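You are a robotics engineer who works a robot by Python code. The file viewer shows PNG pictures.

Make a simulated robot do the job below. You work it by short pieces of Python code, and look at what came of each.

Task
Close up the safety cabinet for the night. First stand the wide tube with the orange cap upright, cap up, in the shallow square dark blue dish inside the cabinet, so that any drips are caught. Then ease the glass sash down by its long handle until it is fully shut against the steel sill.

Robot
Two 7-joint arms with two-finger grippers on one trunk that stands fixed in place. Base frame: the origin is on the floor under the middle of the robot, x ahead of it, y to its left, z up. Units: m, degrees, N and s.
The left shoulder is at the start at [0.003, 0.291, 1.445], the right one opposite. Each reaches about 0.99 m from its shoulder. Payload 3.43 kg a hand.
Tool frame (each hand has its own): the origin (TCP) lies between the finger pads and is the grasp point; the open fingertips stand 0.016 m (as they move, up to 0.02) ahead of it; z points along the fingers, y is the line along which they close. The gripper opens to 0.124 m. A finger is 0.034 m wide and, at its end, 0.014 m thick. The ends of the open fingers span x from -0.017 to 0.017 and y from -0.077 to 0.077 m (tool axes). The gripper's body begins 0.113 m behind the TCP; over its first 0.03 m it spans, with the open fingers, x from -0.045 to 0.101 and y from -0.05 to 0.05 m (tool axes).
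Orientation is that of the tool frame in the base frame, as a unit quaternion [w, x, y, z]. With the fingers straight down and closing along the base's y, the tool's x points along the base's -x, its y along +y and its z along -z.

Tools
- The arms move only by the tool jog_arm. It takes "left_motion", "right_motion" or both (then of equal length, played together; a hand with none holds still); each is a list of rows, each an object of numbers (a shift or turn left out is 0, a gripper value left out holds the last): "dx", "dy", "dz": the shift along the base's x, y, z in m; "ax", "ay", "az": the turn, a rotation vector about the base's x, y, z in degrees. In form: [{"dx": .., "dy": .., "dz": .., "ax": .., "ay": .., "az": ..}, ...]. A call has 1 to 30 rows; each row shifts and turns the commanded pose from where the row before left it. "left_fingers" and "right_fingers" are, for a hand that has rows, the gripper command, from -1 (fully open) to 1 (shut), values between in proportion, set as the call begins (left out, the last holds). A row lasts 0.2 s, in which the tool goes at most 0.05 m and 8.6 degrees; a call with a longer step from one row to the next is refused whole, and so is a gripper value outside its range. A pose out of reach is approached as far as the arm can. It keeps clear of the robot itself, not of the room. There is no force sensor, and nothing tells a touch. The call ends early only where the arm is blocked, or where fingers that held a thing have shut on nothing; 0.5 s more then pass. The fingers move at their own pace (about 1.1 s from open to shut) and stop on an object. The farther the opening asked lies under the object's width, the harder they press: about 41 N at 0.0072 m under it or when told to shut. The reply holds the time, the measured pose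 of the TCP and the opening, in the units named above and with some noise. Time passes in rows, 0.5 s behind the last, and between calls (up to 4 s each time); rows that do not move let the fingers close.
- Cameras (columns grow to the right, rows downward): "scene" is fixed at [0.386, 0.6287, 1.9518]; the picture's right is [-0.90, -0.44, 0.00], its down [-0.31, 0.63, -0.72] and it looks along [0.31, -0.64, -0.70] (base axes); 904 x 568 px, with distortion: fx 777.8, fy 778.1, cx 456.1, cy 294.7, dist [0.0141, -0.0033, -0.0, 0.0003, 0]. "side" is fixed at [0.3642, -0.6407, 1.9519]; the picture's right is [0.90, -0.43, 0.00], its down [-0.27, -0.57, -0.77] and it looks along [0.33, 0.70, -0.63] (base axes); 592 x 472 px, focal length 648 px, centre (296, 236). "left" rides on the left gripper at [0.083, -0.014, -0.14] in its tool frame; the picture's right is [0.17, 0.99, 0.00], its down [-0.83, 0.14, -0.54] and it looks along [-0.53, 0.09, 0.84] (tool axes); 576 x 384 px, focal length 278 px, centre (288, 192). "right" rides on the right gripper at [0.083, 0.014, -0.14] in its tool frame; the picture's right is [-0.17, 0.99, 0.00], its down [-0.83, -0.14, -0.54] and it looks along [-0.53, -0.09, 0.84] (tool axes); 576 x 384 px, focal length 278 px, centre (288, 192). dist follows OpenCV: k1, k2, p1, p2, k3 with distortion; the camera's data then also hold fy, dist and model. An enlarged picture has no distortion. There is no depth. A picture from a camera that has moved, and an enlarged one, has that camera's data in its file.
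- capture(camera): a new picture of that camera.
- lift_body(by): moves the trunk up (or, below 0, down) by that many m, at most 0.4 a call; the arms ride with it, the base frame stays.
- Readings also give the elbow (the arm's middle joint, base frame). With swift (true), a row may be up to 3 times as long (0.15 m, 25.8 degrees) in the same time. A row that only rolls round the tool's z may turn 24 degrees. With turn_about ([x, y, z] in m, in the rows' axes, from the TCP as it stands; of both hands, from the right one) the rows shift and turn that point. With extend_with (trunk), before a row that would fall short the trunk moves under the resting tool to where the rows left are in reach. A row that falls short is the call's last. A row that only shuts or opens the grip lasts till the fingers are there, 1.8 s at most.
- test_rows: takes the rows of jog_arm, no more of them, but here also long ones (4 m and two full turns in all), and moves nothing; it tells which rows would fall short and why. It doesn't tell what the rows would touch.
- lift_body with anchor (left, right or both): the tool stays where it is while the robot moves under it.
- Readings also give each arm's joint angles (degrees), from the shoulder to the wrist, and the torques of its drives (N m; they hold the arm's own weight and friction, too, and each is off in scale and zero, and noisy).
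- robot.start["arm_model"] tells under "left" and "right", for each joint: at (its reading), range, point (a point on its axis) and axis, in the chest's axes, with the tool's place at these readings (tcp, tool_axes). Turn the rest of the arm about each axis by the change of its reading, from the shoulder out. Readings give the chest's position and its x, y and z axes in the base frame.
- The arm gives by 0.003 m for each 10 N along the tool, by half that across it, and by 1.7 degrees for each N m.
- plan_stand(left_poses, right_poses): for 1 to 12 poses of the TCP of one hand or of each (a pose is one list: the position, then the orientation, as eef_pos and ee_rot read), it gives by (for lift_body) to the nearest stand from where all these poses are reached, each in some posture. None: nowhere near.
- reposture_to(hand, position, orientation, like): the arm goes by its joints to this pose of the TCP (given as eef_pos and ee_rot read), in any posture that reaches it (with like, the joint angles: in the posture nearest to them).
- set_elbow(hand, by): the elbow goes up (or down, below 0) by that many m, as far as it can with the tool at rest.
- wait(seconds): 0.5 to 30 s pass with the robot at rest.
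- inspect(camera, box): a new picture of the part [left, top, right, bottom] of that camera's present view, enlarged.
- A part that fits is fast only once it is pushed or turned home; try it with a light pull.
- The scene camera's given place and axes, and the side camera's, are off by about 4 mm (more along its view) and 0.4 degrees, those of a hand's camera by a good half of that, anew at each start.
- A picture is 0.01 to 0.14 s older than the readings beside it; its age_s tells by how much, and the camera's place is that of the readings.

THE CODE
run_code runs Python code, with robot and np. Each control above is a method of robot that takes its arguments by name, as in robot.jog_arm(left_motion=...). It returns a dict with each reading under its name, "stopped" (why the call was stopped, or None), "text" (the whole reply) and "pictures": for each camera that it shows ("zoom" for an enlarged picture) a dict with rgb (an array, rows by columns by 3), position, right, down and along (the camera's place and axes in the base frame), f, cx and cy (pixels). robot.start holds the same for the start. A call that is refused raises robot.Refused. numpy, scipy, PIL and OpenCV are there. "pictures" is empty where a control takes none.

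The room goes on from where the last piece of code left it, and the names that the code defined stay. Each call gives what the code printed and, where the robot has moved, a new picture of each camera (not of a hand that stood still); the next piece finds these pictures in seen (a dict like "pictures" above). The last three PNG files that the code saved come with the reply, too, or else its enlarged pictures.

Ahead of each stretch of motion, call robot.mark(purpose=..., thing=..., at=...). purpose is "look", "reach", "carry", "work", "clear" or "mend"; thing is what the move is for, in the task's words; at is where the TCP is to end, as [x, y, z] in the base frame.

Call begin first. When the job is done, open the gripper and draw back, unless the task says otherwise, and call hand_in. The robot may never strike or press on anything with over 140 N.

Request:
begin()

```text
The code runs in /workdir/runs/start0.
time: 0.0
left_eef_pos: [0.3253, 0.1387, 1.6345]
left_ee_rot: [0.0, 0.0, 1.0, 0.0]
left_gripper_width: 0.124
left_joint angles: [167.1, 15.5, -133.1, 81.7, 78.3, 115.2, -59.3]
left_joint torques: [15.53, 0.62, 3.23, -7.01, 0.05, 0.02, 0.02]
left_elbow: [0.1509, 0.372, 1.7924]
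right_eef_pos: [0.4031, -0.1606, 1.5438]
right_ee_rot: [0.0, 0.0, 1.0, 0.0]
right_gripper_width: 0.1242
right_joint angles: [166.5, 8.5, -128.1, 86.0, -83.6, 68.9, 146.0]
right_joint torques: [15.13, 3.5, 4.01, -7.97, 0.04, 0.2, 0.15]
right_elbow: [0.1544, -0.3231, 1.8]
trunk travel left (down, up): [-0.591, 0.0]
chest position: [-0.0177, 0.0004, 1.4464]
chest axes: [[0.9932, 0.0, -0.1162], [0.0, 1.0, 0.0], [0.1162, 0.0, 0.9932]]
at 0 s; pictures: scene, right, left, side
```

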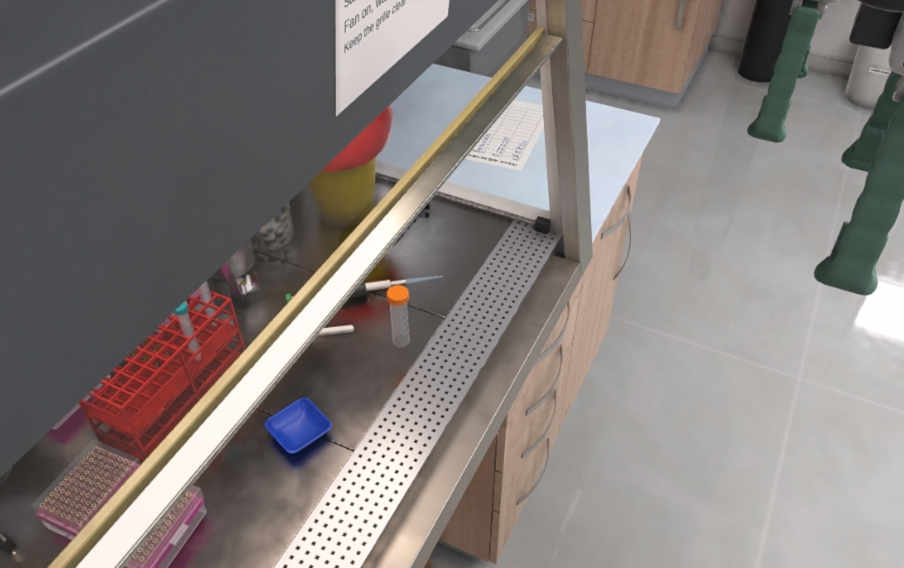

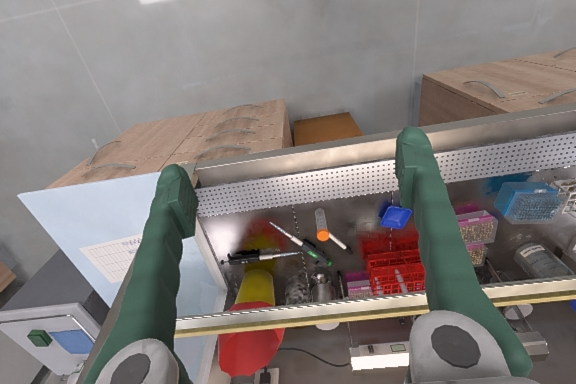

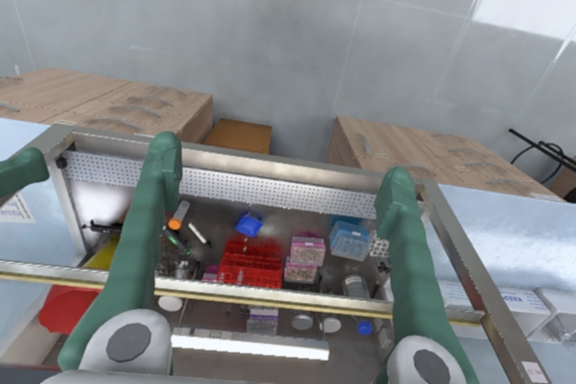

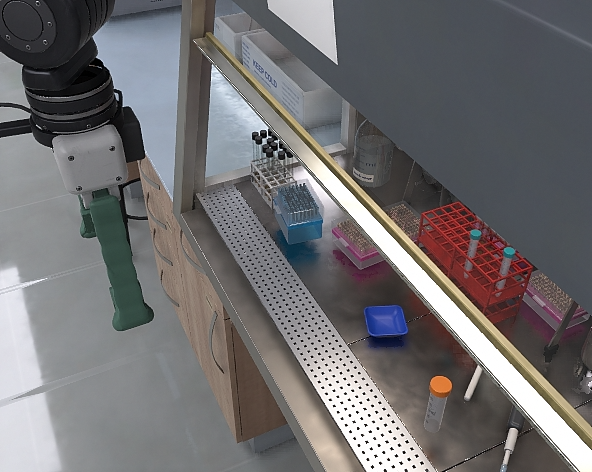

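```python
print(robot.start.keys())
for k,v in robot.start['pictures'].items():
    print(k,{a:(b if a!='rgb' else b.shape) for a,b in v.items()})
print(robot.start['arm_model'])
from PIL import Image
def save(p,name,s=1):
    im=Image.fromarray(p['rgb'])
    if s!=1: im=im.resize((int(im.width*s),int(im.height*s)),Image.LANCZOS)
    im.save(name)
Z={}
def insp(cam,box,name=None):
    r=robot.inspect(camera=cam,box=box)
    p=r['pictures']['zoom']
    if name: Z[name]=p
    print(name,{a:(b if a!='rgb' else b.shape) for a,b in p.items()})
    return p
insp('scene',[250,260,460,470],'sc1')
insp('side',[340,285,490,435],'sd1')
insp('right',[280,170,430,270],'r1')
```

```text
dict_keys(['stopped', 'text', 'time', 'left_eef_pos', 'left_ee_rot', 'left_gripper_width', 'left_joint angles', 'left_joint torques', 'left_elbow', 'right_eef_pos', 'right_ee_rot', 'right_gripper_width', 'right_joint angles', 'right_joint torques', 'right_elbow', 'trunk travel left (down, up)', 'chest position', 'chest axes', 'pictures', 'arm_model'])
scene {'position': array([0.386 , 0.6287, 1.9518]), 'right': array([-0.8982, -0.4395,  0.    ]), 'down': array([-0.3067,  0.6268, -0.7163]), 'along': array([ 0.3148, -0.6434, -0.6978]), 'f': 777.8, 'cx': 456.1, 'cy': 294.7, 'fy': 778.1, 'dist': array([ 0.0141, -0.0033, -0.    ,  0.0003,  0.    ]), 'model': 'radial', 'age_s': 0.073, 'rgb': (568, 904, 3)}
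right {'position': array([ 0.3208, -0.1462,  1.682 ]), 'right': array([0.1658, 0.9861, 0.0019]), 'down': array([ 0.8307, -0.1406,  0.5387]), 'along': array([ 0.5316, -0.0877, -0.8425]), 'f': 278.2, 'cx': 288.0, 'cy': 192.0, 'age_s': 0.034, 'rgb': (384, 576, 3)}
left {'position': array([0.2441, 0.1258, 1.7729]), 'right': array([-0.1653,  0.9862, -0.0021]), 'down': array([0.8303, 0.1403, 0.5392]), 'along': array([ 0.5322,  0.0873, -0.8421]), 'f': 278.2, 'cx': 288.0, 'cy': 192.0, 'age_s': 0.044, 'rgb': (384, 576, 3)}
side {'position': array([ 0.3642, -0.6407,  1.9519]), 'right': array([ 0.9019, -0.4319,  0.    ]), 'down': array([-0.2735, -0.5711, -0.7739]), 'along': array([ 0.3343,  0.698 , -0.6333]), 'f': 648.4, 'cx': 296.0, 'cy': 236.0, 'age_s': 0.11, 'rgb': (472, 592, 3)}
{'left': {'at': [167.05, 15.48, -133.1, 81.66, 78.3, 115.16, -59.33], 'range': [[-66.0, 170.0], [-23.0, 147.0], [-147.0, 147.0], [2.0, 144.0], [-84.0, 84.0], [-115.0, 115.0], [-172.0, 172.0]], 'point': [[0.02, 0.2161, 0.0], [0.02, 0.291, 0.0], [0.0449, 0.3218, 0.1084], [0.1259, 0.3711, 0.3626], [0.3311, 0.202, 0.4397], [0.2903, 0.1396, 0.4694], [0.2966, 0.1395, 0.4147]], 'axis': [[0.0, -1.0, 0.0], [-0.9746, 0.0, 0.224], [-0.2159, -0.2668, -0.9392], [0.6707, 0.6585, -0.3413], [-0.1107, -0.3661, -0.924], [0.8542, -0.5103, 0.0999], [-0.1158, 0.0005, 0.9933]], 'slides': [False, False, False, False, False, False, False], 'tcp': [0.3187, 0.1395, 0.226], 'tool_axes': [[-0.9933, 0.0002, -0.1158], [0.0003, 1.0, -0.0005], [0.1158, -0.0005, -0.9933]]}, 'right': {'at': [166.46, 8.49, -128.12, 85.98, -83.65, 68.94, 146.01], 'range': [[-66.0, 170.0], [-23.0, 147.0], [-147.0, 147.0], [2.0, 144.0], [-84.0, 84.0], [-115.0, 115.0], [-172.0, 172.0]], 'point': [[0.02, -0.216, 0.0], [0.02, -0.291, 0.0], [0.0467, -0.308, 0.111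], [0.1292, -0.3228, 0.369], [0.3118, -0.1187, 0.4097], [0.3768, -0.1606, 0.3883], [0.3832, -0.1606, 0.3337]], 'axis': [[0.0, -1.0, 0.0], [0.9722, 0.0, -0.2341], [0.2315, -0.1476, 0.9616], [-0.7435, 0.6106, 0.2728], [0.187, -0.2018, 0.9614], [0.5559, 0.8287, 0.0658], [0.1166, 0.0007, -0.9932]], 'slides': [False, False, False, False, False, False, False], 'tcp': [0.4054, -0.1605, 0.145], 'tool_axes': [[-0.9932, 0.0008, -0.1166], [0.0007, 1.0, 0.0008], [0.1166, 0.0007, -0.9932]]}}
sc1 {'position': array([0.386 , 0.6287, 1.9518]), 'right': array([-0.8982, -0.4395,  0.    ]), 'down': array([-0.3067,  0.6268, -0.7163]), 'along': array([ 0.3148, -0.6434, -0.6978]), 'f': 2116.1, 'cx': 726.7, 'cy': 94.1, 'age_s': 0.073, 'rgb': (571, 904, 3)}
sd1 {'position': array([ 0.3642, -0.6407,  1.9519]), 'right': array([ 0.9019, -0.4319,  0.    ]), 'down': array([-0.2735, -0.5711, -0.7739]), 'along': array([ 0.3343,  0.698 , -0.6333]), 'f': 2040.3, 'cx': -78.5, 'cy': -154.2, 'age_s': 0.11, 'rgb': (472, 592, 3)}
r1 {'position': array([ 0.3208, -0.1462,  1.682 ]), 'right': array([0.1658, 0.9861, 0.0019]), 'down': array([ 0.8307, -0.1406,  0.5387]), 'along': array([ 0.5316, -0.0877, -0.8425]), 'f': 1068.3, 'cx': 30.7, 'cy': 84.5, 'age_s': 0.034, 'rgb': (384, 576, 3)}
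at 0 s; pictures: 002_zoom.png, 003_zoom.png, 004_zoom.png
```

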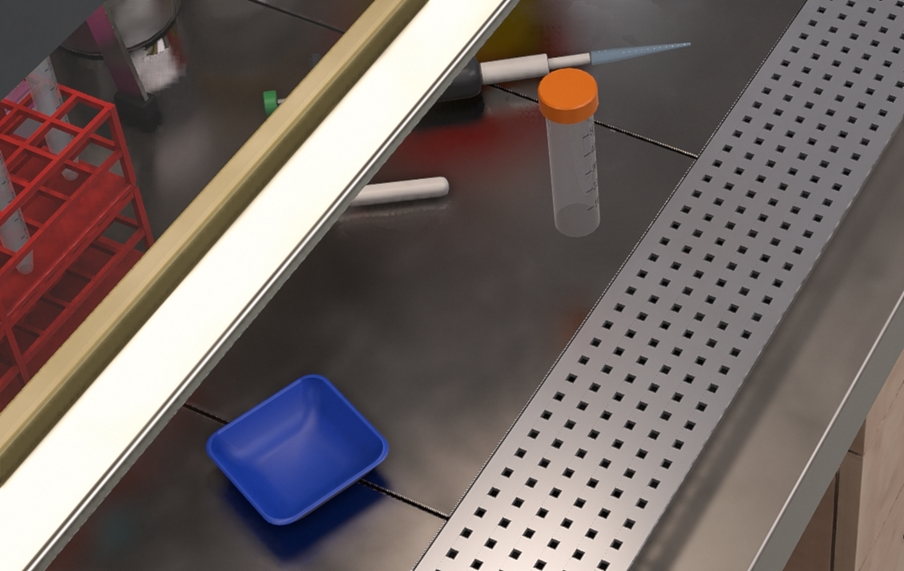

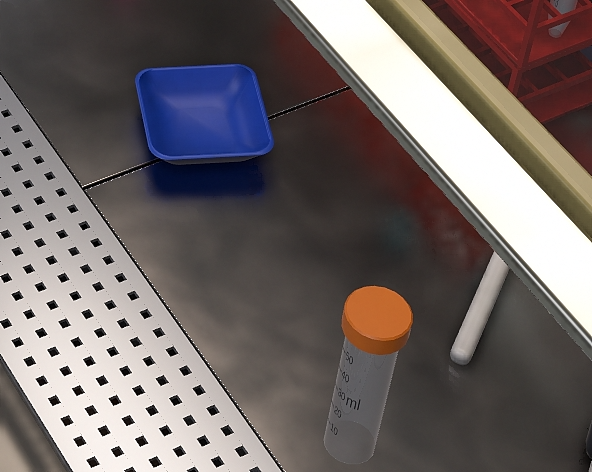

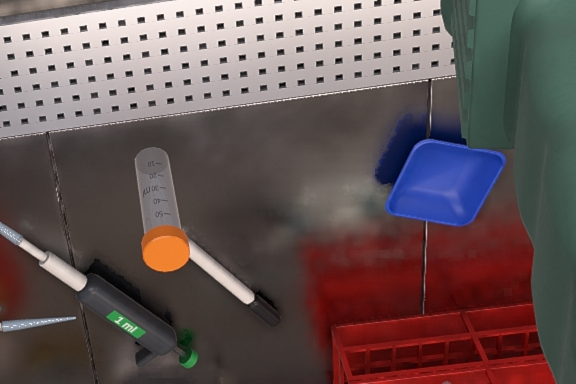

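```python
import cv2
S=robot.start['pictures']
def ray(p,u,v):
    fy=p.get('fy',p['f'])
    if 'dist' in p:
        K=np.array([[p['f'],0,p['cx']],[0,fy,p['cy']],[0,0,1]])
        x,y=cv2.undistortPoints(np.array([[[u,v]]],float),K,np.array(p['dist']))[0,0]
    else:
        x=(u-p['cx'])/p['f']; y=(v-p['cy'])/fy
    d=np.array(p['along'])+x*np.array(p['right'])+y*np.array(p['down'])
    return np.array(p['position']),d/np.linalg.norm(d)
def tri(*obs):
    A=np.zeros((3,3));b=np.zeros(3);rs=[ray(*o) for o in obs]
    for o,d in rs:
        M=np.eye(3)-np.outer(d,d);A+=M;b+=M@o
    x=np.linalg.solve(A,b)
    return x.round(4),[round(float(np.linalg.norm(np.cross(x-o,d))),4) for o,d in rs]
def onz(p,u,v,z):
    o,d=ray(p,u,v);return (o+d*(z-o[2])/d[2]).round(4)
def proj(p,X):
    X=np.array(X)-p['position'];z=X@p['along']
    x=X@p['right']/z;y=X@p['down']/z
    if 'dist' in p:
        k1,k2,p1,p2,k3=p['dist'];r2=x*x+y*y;c=1+k1*r2+k2*r2*r2
        x,y=x*c+2*p1*x*y+p2*(r2+2*x*x),y*c+p1*(r2+2*y*y)+2*p2*x*y
    return np.array([p['cx']+p['f']*x,p['cy']+p.get('fy',p['f'])*y]).T
print('cap',tri((Z['sc1'],568,88),(Z['sd1'],378,312),(Z['r1'],166,253)))
print('base',tri((Z['sc1'],577,219),(Z['sd1'],349,440),(Z['r1'],152,162)))
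for a,b,c in [((319,374),(274,155),(385,212)),((391,451),(155,161),(417,138)),((280,526),(134,68),(509,153)),((204,448),(252,64),(469,228))]:
    print('dish',tri((Z['sc1'],*a),(Z['sd1'],*b),(Z['r1'],*c)))
insp('scene',[470,0,620,100],'sc2')
insp('side',[160,10,270,100],'sd2')
insp('scene',[480,190,630,290],'sc3')
```

```text
cap (array([ 0.867 , -0.1359,  1.0819]), [0.0023, 0.005, 0.0037])
base (array([ 0.8672, -0.1354,  0.9678]), [0.0024, 0.0048, 0.0032])
dish (array([0.9349, 0.0498, 0.9872]), [0.0042, 0.0055, 0.0031])
dish (array([0.8662, 0.0771, 0.9856]), [0.0017, 0.0047, 0.0035])
dish (array([0.8908, 0.1485, 0.991 ]), [0.0021, 0.0061, 0.0047])
dish (array([0.964 , 0.1212, 0.988 ]), [0.0051, 0.0064, 0.0021])
sc2 {'position': array([0.386 , 0.6287, 1.9518]), 'right': array([-0.8982, -0.4395,  0.    ]), 'down': array([-0.3067,  0.6268, -0.7163]), 'along': array([ 0.3148, -0.6434, -0.6978]), 'f': 4453.5, 'cx': -56.0, 'cy': 1683.3, 'age_s': 0.073, 'rgb': (571, 904, 3)}
sd2 {'position': array([ 0.3642, -0.6407,  1.9519]), 'right': array([ 0.9019, -0.4319,  0.    ]), 'down': array([-0.2735, -0.5711, -0.7739]), 'along': array([ 0.3343,  0.698 , -0.6333]), 'f': 3400.5, 'cx': 720.8, 'cy': 1185.2, 'age_s': 0.11, 'rgb': (472, 592, 3)}
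sc3 {'position': array([0.386 , 0.6287, 1.9518]), 'right': array([-0.8982, -0.4395,  0.    ]), 'down': array([-0.3067,  0.6268, -0.7163]), 'along': array([ 0.3148, -0.6434, -0.6978]), 'f': 4442.4, 'cx': -112.5, 'cy': 597.4, 'age_s': 0.073, 'rgb': (571, 904, 3)}
at 0 s; pictures: 005_zoom.png, 006_zoom.png, 007_zoom.png
```

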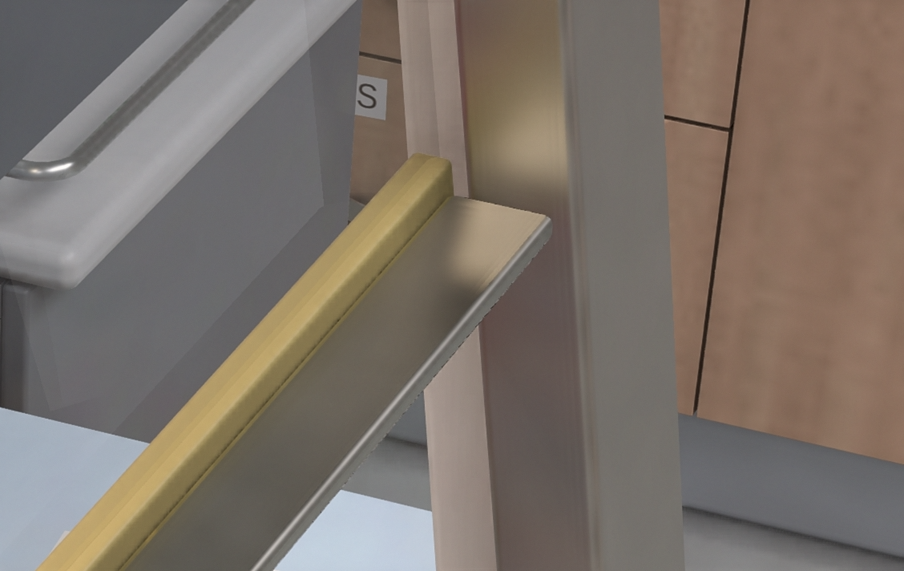

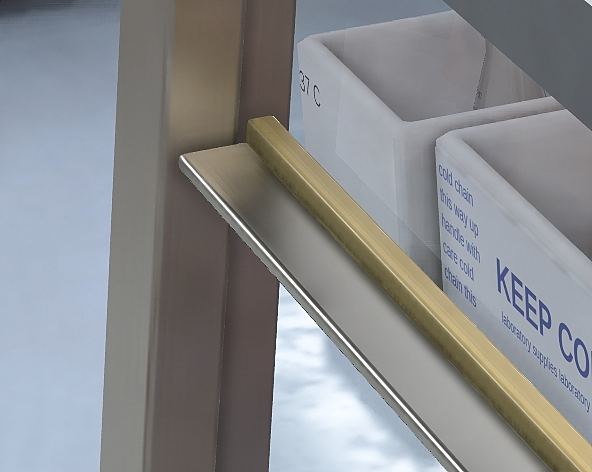

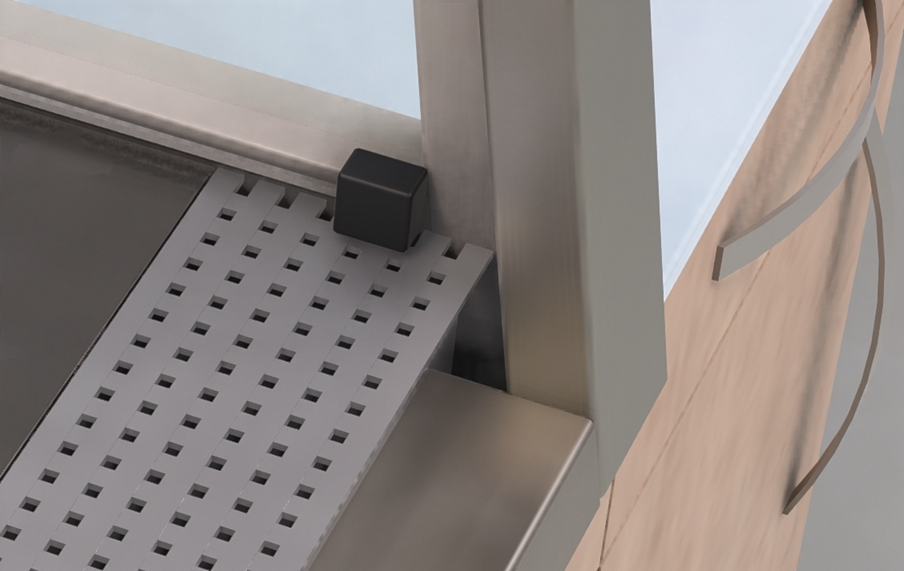

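```python
insp('left',[400,160,576,384],'l2')
insp('left',[0,100,200,320],'l3')
insp('right',[150,280,270,360],'r2')
```

```text
l2 {'position': array([0.2441, 0.1258, 1.7729]), 'right': array([-0.1653,  0.9862, -0.0021]), 'down': array([0.8303, 0.1403, 0.5392]), 'along': array([ 0.5322,  0.0873, -0.8421]), 'f': 476.9, 'cx': 82.3, 'cy': 54.9, 'age_s': 0.044, 'rgb': (384, 576, 3)}
l3 {'position': array([0.2441, 0.1258, 1.7729]), 'right': array([-0.1653,  0.9862, -0.0021]), 'down': array([0.8303, 0.1403, 0.5392]), 'along': array([ 0.5322,  0.0873, -0.8421]), 'f': 485.6, 'cx': 502.7, 'cy': 160.6, 'age_s': 0.044, 'rgb': (384, 576, 3)}
r2 {'position': array([ 0.3208, -0.1462,  1.682 ]), 'right': array([0.1658, 0.9861, 0.0019]), 'down': array([ 0.8307, -0.1406,  0.5387]), 'along': array([ 0.5316, -0.0877, -0.8425]), 'f': 1335.4, 'cx': 662.4, 'cy': -422.4, 'age_s': 0.034, 'rgb': (384, 576, 3)}
at 0 s; pictures: 008_zoom.png, 009_zoom.png, 010_zoom.png
```

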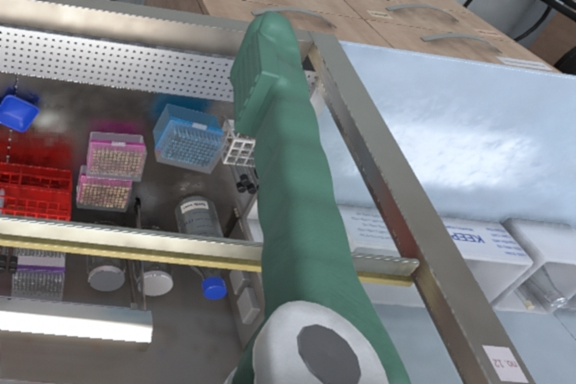

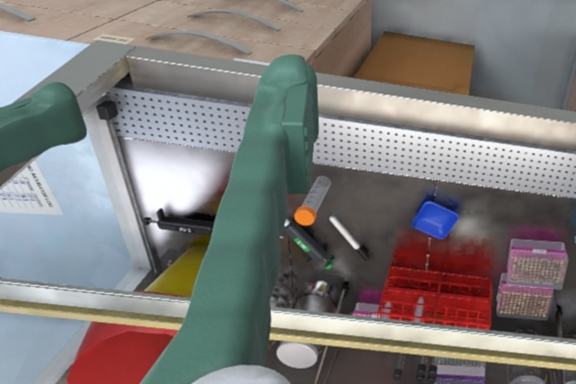

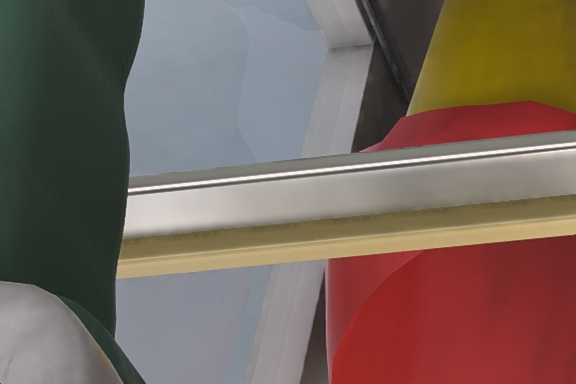

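```python
insp('side',[150,150,290,260],'sd3')
insp('scene',[310,0,480,120],'sc4')
insp('left',[140,170,400,340],'l4')
```

```text
sd3 {'position': array([ 0.3642, -0.6407,  1.9519]), 'right': array([ 0.9019, -0.4319,  0.    ]), 'down': array([-0.2735, -0.5711, -0.7739]), 'along': array([ 0.3343,  0.698 , -0.6333]), 'f': 2741.8, 'cx': 617.4, 'cy': 367.1, 'age_s': 0.11, 'rgb': (472, 592, 3)}
sc4 {'position': array([0.386 , 0.6287, 1.9518]), 'right': array([-0.8982, -0.4395,  0.    ]), 'down': array([-0.3067,  0.6268, -0.7163]), 'along': array([ 0.3148, -0.6434, -0.6978]), 'f': 3711.3, 'cx': 743.1, 'cy': 1402.8, 'age_s': 0.073, 'rgb': (571, 904, 3)}
l4 {'position': array([0.2441, 0.1258, 1.7729]), 'right': array([-0.1653,  0.9862, -0.0021]), 'down': array([0.8303, 0.1403, 0.5392]), 'along': array([ 0.5322,  0.0873, -0.8421]), 'f': 616.3, 'cx': 327.9, 'cy': 52.4, 'age_s': 0.044, 'rgb': (384, 576, 3)}
at 0 s; pictures: 011_zoom.png, 012_zoom.png, 013_zoom.png
```

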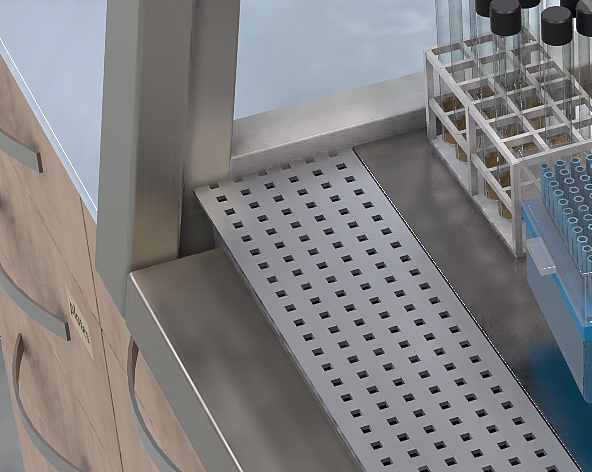

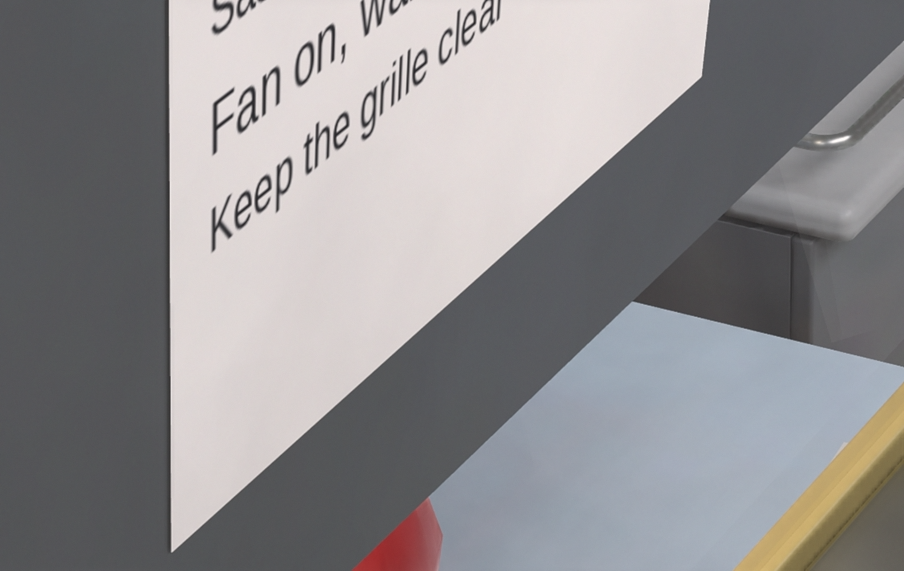

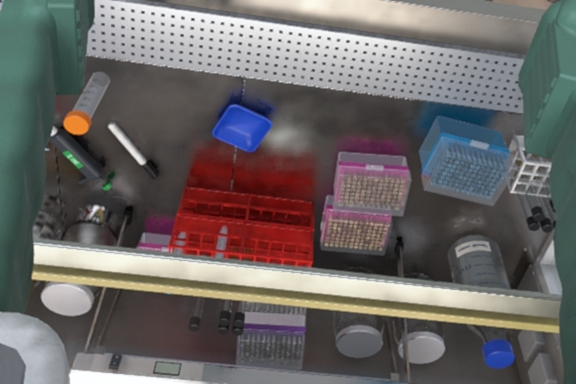

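```python
def plane(p,a,b):
    o,d1=ray(p,*a);_,d2=ray(p,*b);n=np.cross(d1,d2);n/=np.linalg.norm(n);return n,n@o
def line(*pl,ys=(-0.5,0,0.5)):
    out=[]
    for y in ys:
        A=np.array([[n[0],n[2]] for n,c in pl]);b=np.array([c-n[1]*y for n,c in pl])
        s=np.linalg.lstsq(A,b,rcond=None)[0];out.append((np.round([s[0],y,s[1]],4).tolist(),np.round(A@s-b,4).tolist()))
    return out
print('front edge',*line(plane(Z['sc2'],(550,221),(263,571)),plane(Z['sd2'],(181,161),(463,472)),plane(Z['r2'],(130,191),(576,146))),sep='\n')
print('handle root',*line(plane(Z['sc2'],(452,196),(118,571)),plane(Z['sd2'],(247,143),(555,472)),plane(Z['r2'],(123,239),(576,194))),sep='\n')
print('left end',tri((Z['sd2'],181,158),(Z['l2'],419,261)))
print('sill corner R',tri((Z['sc3'],592,421),(Z['l3'],126,56)))
print('sill corner L',tri((Z['sd3'],131,273),(Z['l2'],313,41)))
print('grille corner R back',tri((Z['sc3'],218,167),(Z['l3'],119,137)))
print('bumper top',tri((Z['sc3'],383,172),(Z['l3'],105,111)))
print('seam1/grille',tri((Z['sc1'],449,518),(Z['sd1'],84,189),(Z['r1'],430,79),(Z['l4'],244,77)))
print('seam2/grille',tri((Z['sc1'],698,157),(Z['r1'],47,131)))
print('cap',tri((Z['sc1'],568,88),(Z['sd1'],378,312),(Z['r1'],166,253),(Z['l4'],77,124)))
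insp('right',[400,265,520,325],'r3')
insp('left',[200,265,320,325],'l5')
insp('right',[180,140,300,230],'r4')
```

```text
front edge
([0.7574, -0.5, 1.3756], [0.0052, 0.006, 0.0009])
([0.7469, 0.0, 1.3856], [0.0058, 0.0067, 0.001])
([0.7364, 0.5, 1.3955], [0.0064, 0.0074, 0.0011])
handle root
([0.784, -0.5, 1.3774], [0.0031, 0.0033, 0.0003])
([0.7824, 0.0, 1.3799], [0.0029, 0.0032, 0.0003])
([0.7808, 0.5, 1.3824], [0.0028, 0.003, 0.0003])
left end (array([0.7435, 0.6688, 1.3878]), [0.0072, 0.0072])
sill corner R (array([ 0.6676, -0.497 ,  0.9311]), [0.0003, 0.0003])
sill corner L (array([0.6622, 0.668 , 0.9475]), [0.0063, 0.0063])
grille corner R back (array([ 0.8186, -0.5192,  0.9729]), [0.0001, 0.0001])
bumper top (array([ 0.7576, -0.5207,  0.988 ]), [0.0025, 0.0025])
seam1/grille (array([0.8222, 0.0891, 0.9679]), [0.0021, 0.0056, 0.0041, 0.004])
seam2/grille (array([ 0.8185, -0.2152,  0.9698]), [0.0015, 0.0015])
cap (array([ 0.8659, -0.1368,  1.0816]), [0.0009, 0.0061, 0.0035, 0.0038])
r3 {'position': array([ 0.3208, -0.1462,  1.682 ]), 'right': array([0.1658, 0.9861, 0.0019]), 'down': array([ 0.8307, -0.1406,  0.5387]), 'along': array([ 0.5316, -0.0877, -0.8425]), 'f': 1335.4, 'cx': -537.6, 'cy': -302.4, 'age_s': 0.034, 'rgb': (384, 576, 3)}
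l5 {'position': array([0.2441, 0.1258, 1.7729]), 'right': array([-0.1653,  0.9862, -0.0021]), 'down': array([0.8303, 0.1403, 0.5392]), 'along': array([ 0.5322,  0.0873, -0.8421]), 'f': 1335.4, 'cx': 422.4, 'cy': -302.4, 'age_s': 0.044, 'rgb': (384, 576, 3)}
r4 {'position': array([ 0.3208, -0.1462,  1.682 ]), 'right': array([0.1658, 0.9861, 0.0019]), 'down': array([ 0.8307, -0.1406,  0.5387]), 'along': array([ 0.5316, -0.0877, -0.8425]), 'f': 1187.0, 'cx': 492.8, 'cy': 221.9, 'age_s': 0.034, 'rgb': (384, 576, 3)}
at 0 s; pictures: 014_zoom.png, 015_zoom.png, 016_zoom.png
```

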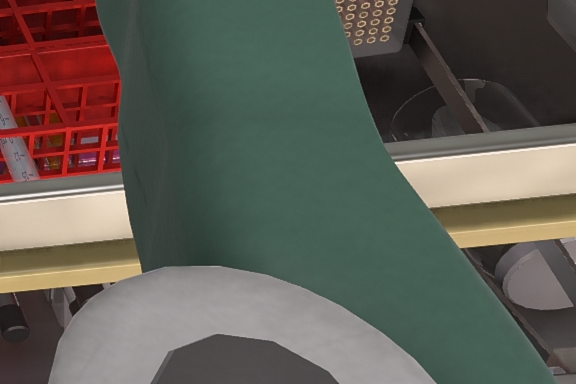

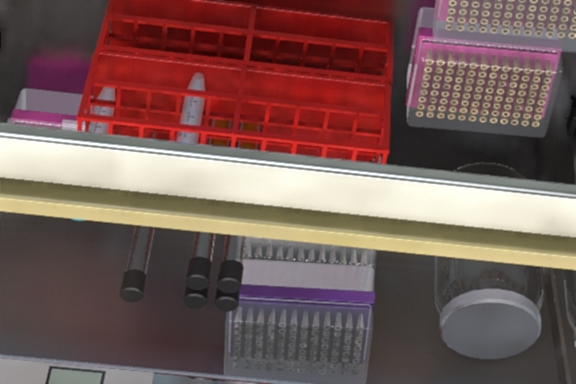

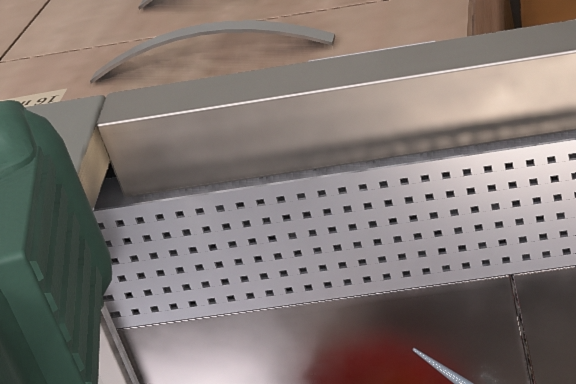

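```python
from scipy.optimize import least_squares
from scipy.spatial.transform import Rotation as Rot
camof=lambda n:{'sc':'scene','sd':'side'}.get(n[:2]) or {'r':'right','l':'left'}[n[0]]
cams=['scene','side','right','left']
def corr(p,c):
    q=dict(p);R=Rot.from_rotvec(c[3:]).as_matrix()
    q['position']=p['position']+c[:3]
    for k in('right','down','along'):q[k]=R@p[k]
    return q
pts={'cap':[('sc1',568,88),('sd1',378,312),('r1',166,253),('l4',77,124)],
'base':[('sc1',577,219),('sd1',349,440),('r1',152,162),('l4',100,80)],
's1':[('sc1',449,518),('sd1',84,189),('r1',430,79),('l4',244,77)],
's2':[('sc1',698,157),('r1',47,131),('r4',511,274)],
'dish':[('sc1',298,448),('sd1',204,111),('r1',446,182),('l4',242,128)],
'sillR':[('sc3',592,421),('l3',126,56),('r4',99,125)],
'sillL':[('sd3',131,273),('l2',313,41)],
'gR':[('sc3',218,167),('l3',119,137),('r4',121,328)],
'hL':[('sd2',181,158),('l2',419,261)],
'mk':[('sc1',445,186),('sd1',460,357),('l4',112,126)]}
lines={'hf':[('sc2',550,221),('sc2',263,571),('sd2',181,161),('sd2',463,472),('r2',130,191),('r2',576,146),('r3',0,199),('r3',120,189),('l5',0,133),('l5',576,189)],
'hr':[('sc2',452,196),('sc2',118,571),('sd2',247,143),('sd2',555,472),('r2',123,239),('r2',576,194),('r3',0,252),('r3',576,194),('l5',0,178),('l5',576,232)],
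'gb':[('sc3',218,167),('sc1',698,157),('sc1',449,518),('sd1',84,189),('sd3',353,148),('r1',47,131),('r1',430,79),('l4',244,77),('l4',520,112)],
'sf':[('sc3',592,421),('sc3',512,571),('sd3',131,273),('sd3',241,472),('r4',99,125),('r4',576,51),('l3',126,56)]}
P0={k:tri(*[(Z[n],u,v) for n,u,v in o])[0] for k,o in pts.items()}
L0={'hf':(0.745,1.385),'hr':(0.782,1.38),'gb':(0.82,0.97),'sf':(0.665,0.94)}
def res(x):
    C={c:x[6*i:6*i+6] for i,c in enumerate(cams)};r=[]
    for c in cams:
        s=1 if c in('scene','side') else .6
        r+=list(C[c][:3]/(0.003*s))+list(C[c][3:]/np.radians(0.3*s))
    j=24
    for k,o in pts.items():
        X=x[j:j+3];j+=3
        for n,u,v in o:
            r+=list((proj(corr(Z[n],C[camof(n)]),X)-(u,v))/1.5)
    yaw=x[-1]
    for k,o in lines.items():
        a=np.array([x[j],0,x[j+1]]);j+=2;t=np.array([yaw,1,0])
        for n,u,v in o:
            p=corr(Z[n],C[camof(n)]);oo,d=ray(p,u,v);nn=np.cross(a-oo,t);nn/=np.linalg.norm(nn)
            r.append(nn@d*p['f']/2)
    return np.array(r)
x0=np.r_[np.zeros(24),np.concatenate(list(P0.values())),np.ravel(list(L0.values())),0]
sol=least_squares(res,x0,x_scale=0.01);x=sol.x
cov=np.linalg.inv(sol.jac.T@sol.jac);sd=np.sqrt(np.diag(cov))
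print('cost',sol.cost,len(sol.fun),len(x))
C={c:x[6*i:6*i+6] for i,c in enumerate(cams)}
for c in cams:print(c,C[c][:3].round(4),np.degrees(C[c][3:]).round(2))
j=24
for k in pts: print(k,x[j:j+3].round(4),sd[j:j+3].round(4));j+=3
for k in lines: print(k,x[j:j+2].round(4),sd[j:j+2].round(4));j+=2
print('yaw',np.degrees(x[-1]))
ZC=lambda n:corr(Z[n],C[camof(n)])
def onax(p,u,v,ax,val):
    o,d=ray(p,u,v);return (o+d*(val-o[ax])/d[ax]).round(4)
print('right post front-inner edge',onax(ZC('sc3'),590,415,1,-0.497),onax(ZC('sc3'),574,0,1,-0.497),onax(ZC('sc2'),594,571,1,-0.497),onax(ZC('sc2'),563,0,1,-0.497))
print('right post groove edge',onax(ZC('sc3'),507,390,1,-0.497),onax(ZC('sc3'),480,0,1,-0.497),onax(ZC('sc2'),497,571,1,-0.497),onax(ZC('sc2'),457,0,1,-0.497))
print('left post front',onax(ZC('sd3'),131,270,1,0.668),onax(ZC('sd2'),150,472,1,0.668),onax(ZC('sd2'),172,0,1,0.668))
print('left post groove',onax(ZC('sd3'),178,258,1,0.668),onax(ZC('sd2'),215,472,1,0.668),onax(ZC('sd2'),246,0,1,0.668))
for uv in[(550,217),(452,196),(451,161),(415,153)]:print(uv,onax(ZC('sc2'),*uv,1,-0.497))
for uv in[(181,156),(247,143),(248,120),(274,116)]:print(uv,onax(ZC('sd2'),*uv,1,0.668))
print('grille front',onax(ZC('sc3'),494,251,2,0.97),onax(ZC('sd3'),194,190,2,0.97))
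```

```text
cost 15.023608418815954 124 63
scene [ 0.0006 -0.0003  0.0002] [0.1  0.05 0.1 ]
side [-0.0021  0.0001 -0.0027] [-0.17  0.1   0.15]
right [ 0.0003 -0.0007 -0.0009] [-0.25 -0.08  0.03]
left [0.0002 0.0008 0.0018] [ 0.27  0.02 -0.01]
cap [ 0.8673 -0.1369  1.0777] [0.0034 0.002  0.004 ]
base [ 0.8677 -0.1368  0.9631] [0.0036 0.0021 0.0047]
s1 [0.8233 0.0898 0.9616] [0.0034 0.0021 0.0045]
s2 [ 0.8238 -0.2192  0.9621] [0.0039 0.0024 0.0055]
dish [0.9144 0.0987 0.9824] [0.0037 0.0022 0.0045]
sillR [ 0.6684 -0.4918  0.9316] [0.004  0.0045 0.0074]
sillL [0.6628 0.6796 0.9346] [0.0046 0.0086 0.0089]
gR [ 0.8205 -0.5176  0.9699] [0.0048 0.0047 0.0071]
hL [0.7392 0.6676 1.3878] [0.0047 0.0075 0.005 ]
mk [ 0.9549 -0.1203  0.9682] [0.004  0.0022 0.0048]
hf [0.7434 1.3851] [0.003  0.0028]
hr [0.7748 1.3839] [0.003  0.0027]
gb [0.8206 0.9665] [0.0049 0.0079]
sf [0.6646 0.936 ] [0.0046 0.0107]
yaw -0.23741619978913897
right post front-inner edge [ 0.6707 -0.497   0.9293] [ 0.6957 -0.497   1.0974] [ 0.7275 -0.497   1.2728] [ 0.7543 -0.497   1.4384]
right post groove edge [ 0.701  -0.497   0.9289] [ 0.7266 -0.497   1.0872] [ 0.7572 -0.497   1.2651] [ 0.7843 -0.497   1.4326]
left post front [0.6604 0.668  0.9455] [0.711  0.668  1.2517] [0.7425 0.668  1.4523]
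left post groove [0.6899 0.668  0.9449] [0.7398 0.668  1.2452] [0.7731 0.668  1.4474]
(550, 217) [ 0.7518 -0.497   1.3772]
(452, 196) [ 0.781  -0.497   1.3772]
(451, 161) [ 0.7822 -0.497   1.3872]
(415, 153) [ 0.793  -0.497   1.3873]
(181, 156) [0.7395 0.668  1.3884]
(247, 143) [0.768  0.668  1.3889]
(248, 120) [0.7693 0.668  1.3984]
(274, 116) [0.7806 0.668  1.3981]
grille front [ 0.7175 -0.5173  0.97  ] [0.7123 0.6966 0.97  ]
at 0 s; pictures: none, as the robot has not moved
```

```python
def Rtool(pitch,yaw,camup=True,roll=0):
    p,y=np.radians([pitch,yaw])
    z=np.array([np.cos(p)*np.cos(y),np.cos(p)*np.sin(y),-np.sin(p)])
    yy=np.array([-np.sin(y),np.cos(y),0])*(-1 if camup else 1)
    return np.c_[np.cross(yy,z),yy,z]@Rot.from_euler('z',roll,degrees=True).as_matrix()
def quat(R):
    q=Rot.from_matrix(R).as_quat();return [float(q[3]),*map(float,q[:3])]
def Rq(q): return Rot.from_quat([*q[1:],q[0]]).as_matrix()
tube=np.array([0.8675,-0.137,1.03]);dish=np.array([0.9144,0.0987,1.033])
sc=corr(S['scene'],C['scene']);sdc=corr(S['side'],C['side'])
for xx in(0.74,0.77,0.80):print('panel edge',onax(sc,300,188,0,xx),onax(sdc,400,143,0,xx))
for hand in('right','left'):
  for cu in(True,False):
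    for pitch in(20,35,50):
        y1,y2=(12,25) if hand=='right' else(-25,-12)
        poses=[[*tube,*quat(Rtool(pitch,y1,cu))],[*dish,*quat(Rtool(pitch,y2,cu))]]
        ys=-0.1 if hand=='right' else 0.15
        poses2=poses+[[0.745,ys,1.43,*quat(Rtool(pitch,0,cu))],[0.67,ys,0.96,*quat(Rtool(pitch,0,cu))]]
        a=robot.plan_stand(**{hand+'_poses':[list(map(float,p)) for p in poses]})
        b=robot.plan_stand(**{hand+'_poses':[list(map(float,p)) for p in poses2]})
        print(hand,cu,pitch,a['text'],'|',b['text'])
```

```text
panel edge [0.74   0.2083 1.5567] [ 0.74   -0.1197  1.5641]
panel edge [0.77   0.1726 1.5232] [ 0.77   -0.0784  1.5335]
panel edge [0.8    0.1369 1.4896] [ 0.8    -0.037   1.5029]
right True 20 by: -0.4 | by: -0.3
right True 35 by: -0.3 | by: None
right True 50 by: None | by: None
right False 20 by: -0.4 | by: -0.2
right False 35 by: -0.5 | by: None
right False 50 by: None | by: None
left True 20 by: -0.4 | by: -0.3
left True 35 by: -0.4 | by: -0.2
left True 50 by: None | by: None
left False 20 by: -0.3 | by: -0.3
left False 35 by: -0.2 | by: -0.2
left False 50 by: None | by: None
at 0 s; pictures: scene, side
```

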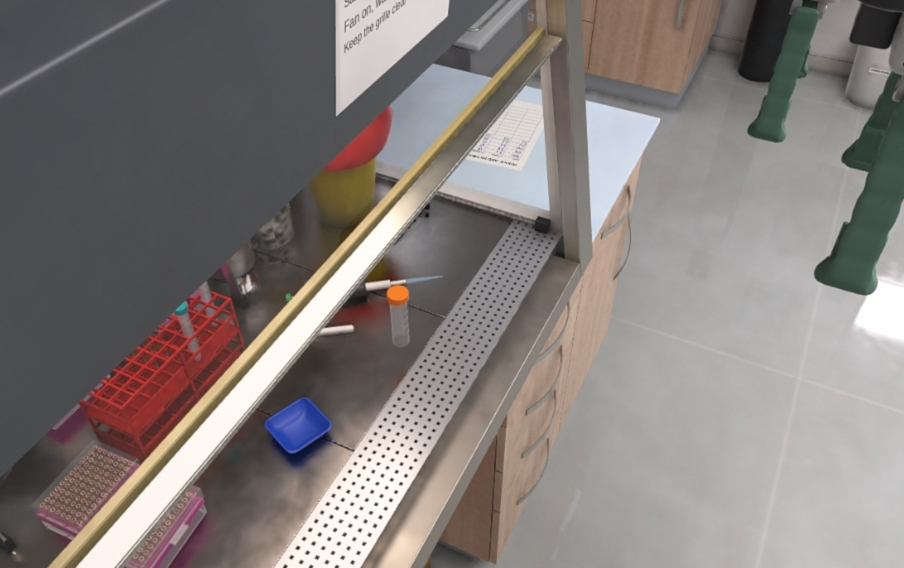

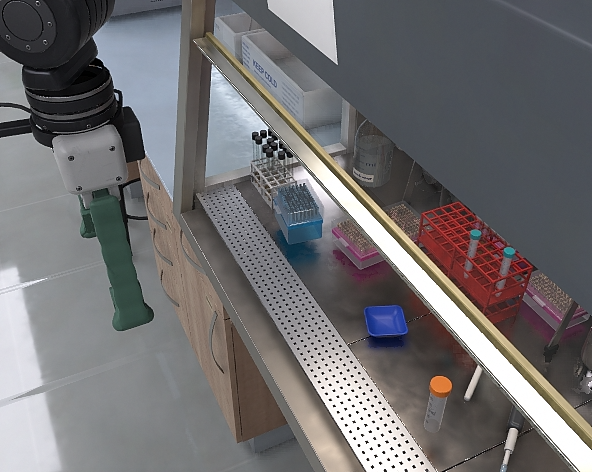

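```python
import time
AM=robot.start['arm_model']
def fk(hand,q,chest,full=False):
    m=AM[hand];R=np.eye(3);t=np.zeros(3);P=[]
    Rs=Rot.from_rotvec(np.array(m['axis'])*np.radians(np.array(q)-m['at'])[:,None]).as_matrix()
    for i in range(7):
        p=np.array(m['point'][i]);P.append(R@p+t)
        t=t+R@(p-Rs[i]@p);R=R@Rs[i]
    cp,cR=chest
    pos=cp+cR@(R@m['tcp']+t);Rt=cR@R@np.array(m['tool_axes']).T
    if full:return pos,Rt,np.array([cp+cR@p for p in P])
    return pos,Rt
def chest_of(r):return np.array(r['chest position']),np.array(r['chest axes']).T
ch0=chest_of(robot.start)
for h in('left','right'):
    print(fk(h,robot.start[h+'_joint angles'],ch0,True))
def ik(hand,pos,R,chest,q0,w=0.0002,margin=3):
    rg=np.array(AM[hand]['range']);lo,hi=rg[:,0]+margin,rg[:,1]-margin
    q0=np.clip(q0,lo+.01,hi-.01)
    def f(q):
        p,Rt=fk(hand,q,chest)
        return np.r_[(p-pos)*10,Rot.from_matrix(Rt@R.T).as_rotvec()*2,w*(q-q0)]
    s=least_squares(f,q0,bounds=(lo,hi),max_nfev=60)
    return s.x,np.linalg.norm(s.fun[:3])/10,np.degrees(np.linalg.norm(s.fun[3:6])/2)
t0=time.time()
for z in(1.45,1.25,1.03):
    for xx in(0.95,1.0,1.05,1.1):
        print(z,xx,robot.plan_stand(left_poses=[[xx,0.25,z,*quat(Rtool(0,0,False))]])['text'],round(time.time()-t0))
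```

```text
(array([0.32489334, 0.14016542, 1.63397971]), array([[-1.00000155e+00, -1.09783017e-04,  3.60351935e-04],
       [-1.49814817e-04,  1.00000015e+00,  2.09018133e-04],
       [-3.60283219e-04,  1.77579196e-04, -1.00000164e+00]]), array([[0.002164  , 0.2165    , 1.444076  ],
       [0.002164  , 0.2914    , 1.444076  ],
       [0.03939571, 0.32223882, 1.5488679 ],
       [0.14916503, 0.37163163, 1.7920068 ],
       [0.36187749, 0.2024889 , 1.84480776],
       [0.32478109, 0.14009163, 1.87902467],
       [0.32472445, 0.14003069, 1.82396445]]))
(array([ 0.40183291, -0.16002832,  1.54355034]), array([[-9.99993966e-01, -5.89277162e-04,  1.68792722e-03],
       [-5.76779504e-04,  1.00000020e+00,  6.06364220e-04],
       [-1.68883707e-03,  6.18281688e-04, -9.99993876e-01]]), array([[ 0.002164  , -0.2156    ,  1.444076  ],
       [ 0.002164  , -0.2906    ,  1.444076  ],
       [ 0.04150481, -0.30761993,  1.55124337],
       [ 0.15324237, -0.32246023,  1.79798211],
       [ 0.3392404 , -0.11828865,  1.81729444],
       [ 0.40138259, -0.16010544,  1.78851885],
       [ 0.40146554, -0.1601106 ,  1.73354651]]))
1.45 0.95 by: -0.1 0
1.45 1.0 by: -0.1 0
1.45 1.05 by: None 1
1.45 1.1 by: None 1
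1.25 0.95 by: -0.3 1
1.25 1.0 by: -0.3 1
1.25 1.05 by: None 1
1.25 1.1 by: None 1
1.03 0.95 by: -0.4 2
1.03 1.0 by: -0.5 2
1.03 1.05 by: -0.5 2
1.03 1.1 by: -0.5 2
at 0 s; pictures: scene, side
```

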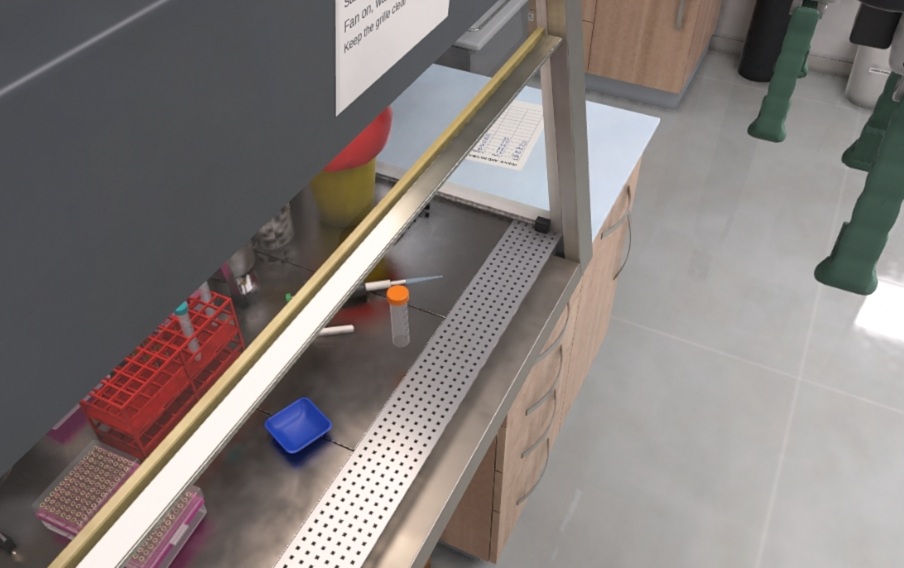

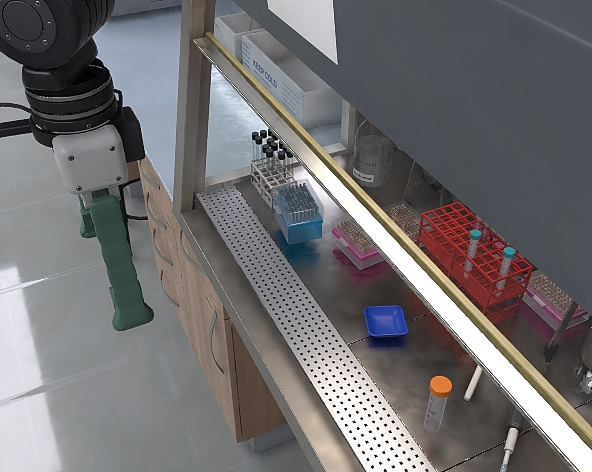

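```python
from scipy.spatial.transform import Slerp
def interp(p0,R0,p1,R1,n):
    sl=Slerp([0,1],Rot.from_matrix([R0,R1]))
    return [(np.array(p0)+(np.array(p1)-p0)*t,sl(t).as_matrix()) for t in np.linspace(0,1,n+1)[1:]]
def follow(hand,q,chest,wps,n=8,show=True):
    p,R=fk(hand,q,chest)
    for name,p1,R1 in wps:
        worst=0
        for pp,RR in interp(p,R,p1,R1,n):
            q,e,ea=ik(hand,pp,RR,chest,q);worst=max(worst,e+ea/200)
        p,R=np.array(p1),R1
        if show:print('  ',name,q.round(0),round(worst,4),'elbow',fk(hand,q,chest,True)[2][3].round(2))
    return q
ch=(ch0[0]+[0,0,-0.3],ch0[1])
for hand in('left','right'):
  for cu in(False,True):
    for pitch in(25,):
        y1,y2=(10,23) if hand=='right' else(-25,-12)
        ys=-0.12 if hand=='right' else 0.12
        R1,R2=Rtool(pitch,y1,cu),Rtool(pitch,y2,cu)
        print(hand,cu,pitch)
        follow(hand,np.array(robot.start[hand+'_joint angles']),ch,[('pre',tube-R1[:,2]*.15,R1),('tube',tube,R1),('dish',dish,R2),('back',[0.68,0.1,1.15],R2),('up',[0.68,ys,1.43],Rtool(25,0,cu)),('top',[0.745,ys,1.41],Rtool(25,0,cu)),('bot',[0.672,ys,0.97],Rtool(25,0,cu))])
```

```text
left False 25
   pre [ 105.   -9. -144.    5.   34.   60. -169.] 0.3024 elbow [0.38 0.21 1.17]
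   tube [ 121.  -20. -144.   55.  -24.  -14. -169.] 0.2562 elbow [0.34 0.14 1.27]
   dish [ 120.   -7. -144.   59.  -34.  -23. -169.] 0.2069 elbow [0.36 0.22 1.27]
   back [ 155.   -1. -144.  107.  -35.  -24. -169.] 0.1834 elbow [0.23 0.27 1.46]
   up [ 167.   -5. -144.   76.  -41.   10. -169.] 0.1117 elbow [0.16 0.24 1.49]
   top [ 163.   -4. -144.   75.  -39.    4. -169.] 0.1241 elbow [0.18 0.25 1.48]
   bot [ 133.   -1. -144.  107.  -44.  -41. -166.] 0.0981 elbow [0.33 0.27 1.35]
left True 25
   pre [ 90.   5. -60.  75. -48. -47. -83.] 0.1804 elbow [0.39 0.3  1.11]
   tube [  90.  -20.  -43.   17.  -17.  -27. -134.] 0.0076 elbow [0.36 0.14 1.13]
   dish [  83.    3.  -41.   41.  -23.  -39. -129.] 0.0 elbow [0.38 0.29 1.08]
   back [  63.  -19.    7.  102.  -68.  -98. -127.] 0.0 elbow [0.32 0.17 0.97]
   up [ 103.  -14.    3.   70.  -49. -108. -128.] 0.0 elbow [0.37 0.2  1.22]
   top [ 105.   -8.   -7.   58.  -45.  -93. -125.] 0.0 elbow [0.37 0.24 1.23]
   bot [ 60.  20. -47. 107. -40. -83. -91.] 0.0 elbow [0.31 0.4  0.94]
right False 25
   pre [ 136.   23. -132.   99.  -31.  -27.  153.] 0.0 elbow [ 0.3  -0.42  1.36]
   tube [ 119.   10. -134.   64.  -20.  -15.  144.] 0.0 elbow [ 0.37 -0.34  1.27]
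   dish [ 101.  -20. -144.   14.  -11.   10.  146.] 0.0408 elbow [ 0.36 -0.14  1.15]
   back [ 140.   -3. -124.   87.  -34.  -17.  164.] 0.0076 elbow [ 0.29 -0.24  1.39]
   up [ 161.    5. -127.   69.  -55.   12.  158.] 0.0 elbow [ 0.19 -0.3   1.48]
   top [ 153.    1. -131.   56.  -51.   14.  154.] 0.0 elbow [ 0.23 -0.27  1.45]
   bot [ 109.   20. -106.  104.  -66.  -56.  169.] 0.0 elbow [ 0.37 -0.39  1.21]
right True 25
   pre [139. -20. 144.  90.  54. -24.   7.] 0.2715 elbow [ 0.29 -0.18  1.37]
   tube [120. -20. 144.  54.  30. -10.  31.] 0.1093 elbow [ 0.35 -0.18  1.26]
   dish [ 98. -20. 144.   5.  20.   9.  38.] 0.0617 elbow [ 0.37 -0.18  1.13]
   back [122. -20. 144.   5.  68.  28.  67.] 0.1884 elbow [ 0.35 -0.18  1.28]
   up [145. -17. 100.   5.  81.  14. 101.] 0.1776 elbow [ 0.25 -0.21  1.42]
   top [139. -19.  77.   5.  73.  -7. 107.] 0.0586 elbow [ 0.27 -0.2   1.4 ]
   bot [109. -20. 103.   5.  77.  25. 106.] 0.2821 elbow [ 0.37 -0.19  1.22]
at 0 s; pictures: none, as the robot has not moved
```

```python
rng=np.random.default_rng(0)
qL0=np.array(robot.start['left_joint angles']);qR0=np.array(robot.start['right_joint angles'])
def sols(hand,p,R,chest,qref,n=40):
    rg=np.array(AM[hand]['range']);out=[]
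    for i in range(n):
        q,e,ea=ik(hand,p,R,chest,rng.uniform(rg[:,0],rg[:,1]),w=1e-5)
        if e<1e-3 and ea<.3: out.append(q)
    out.sort(key=lambda q:np.linalg.norm(q-qref));return out
for cu in(True,False):
    R1,R2=Rtool(18,-32,cu),Rtool(18,-15,cu)
    print('camup',cu)
    for q in sols('left',tube,R1,ch,qL0)[::2]:
        print(q.round(0),round(np.linalg.norm(q-qL0)),fk('left',q,ch,True)[2][3].round(2))
```

```text
camup True
[ 104.  -17. -140.   26.   -4.    3.  -39.] 167 [0.36 0.16 1.17]
[  98.  -14. -103.   24.  -15.   -2.  -76.] 180 [0.37 0.17 1.14]
[ 97. -14. -96.  23. -16.  -3. -83.] 184 [0.37 0.17 1.14]
[ 94. -14. -85.  23. -18.  -6. -94.] 192 [0.37 0.17 1.13]
[  93.  -14.  -79.   22.  -18.   -7. -101.] 197 [0.37 0.17 1.13]
[  91.  -14.  -67.   22.  -19.  -10. -112.] 206 [0.37 0.17 1.12]
[  82.  -20.  -18.   25.  -13.  -26. -165.] 254 [0.36 0.15 1.08]
camup False
[ 89. -15. -58.  22. -19. -13.  58.] 237 [0.37 0.17 1.11]
[ 93. -14. -76.  22. -19.  -8.  76.] 237 [0.37 0.17 1.13]
[ 93. -14. -78.  22. -18.  -7.  79.] 237 [0.37 0.17 1.13]
[ 94. -14. -81.  22. -18.  -7.  81.] 238 [0.37 0.17 1.13]
[ 94. -14. -84.  23. -18.  -6.  85.] 238 [0.37 0.17 1.13]
[ 85. -17. -37.  23. -17. -20.  36.] 239 [0.36 0.16 1.1 ]
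[ 84. -17. -31.  23. -16. -22.  30.] 240 [0.36 0.16 1.09]
[ 97. -14. -98.  24. -16.  -3.  99.] 241 [0.37 0.17 1.14]
[ 82. -20. -18.  25. -13. -26.  15.] 242 [0.36 0.15 1.08]
[ 81. -20. -18.  25. -13. -26.  15.] 242 [0.36 0.15 1.08]
[ 100.  -14. -113.   25.  -12.   -0.  114.] 246 [0.37 0.17 1.15]
at 0 s; pictures: none, as the robot has not moved
```

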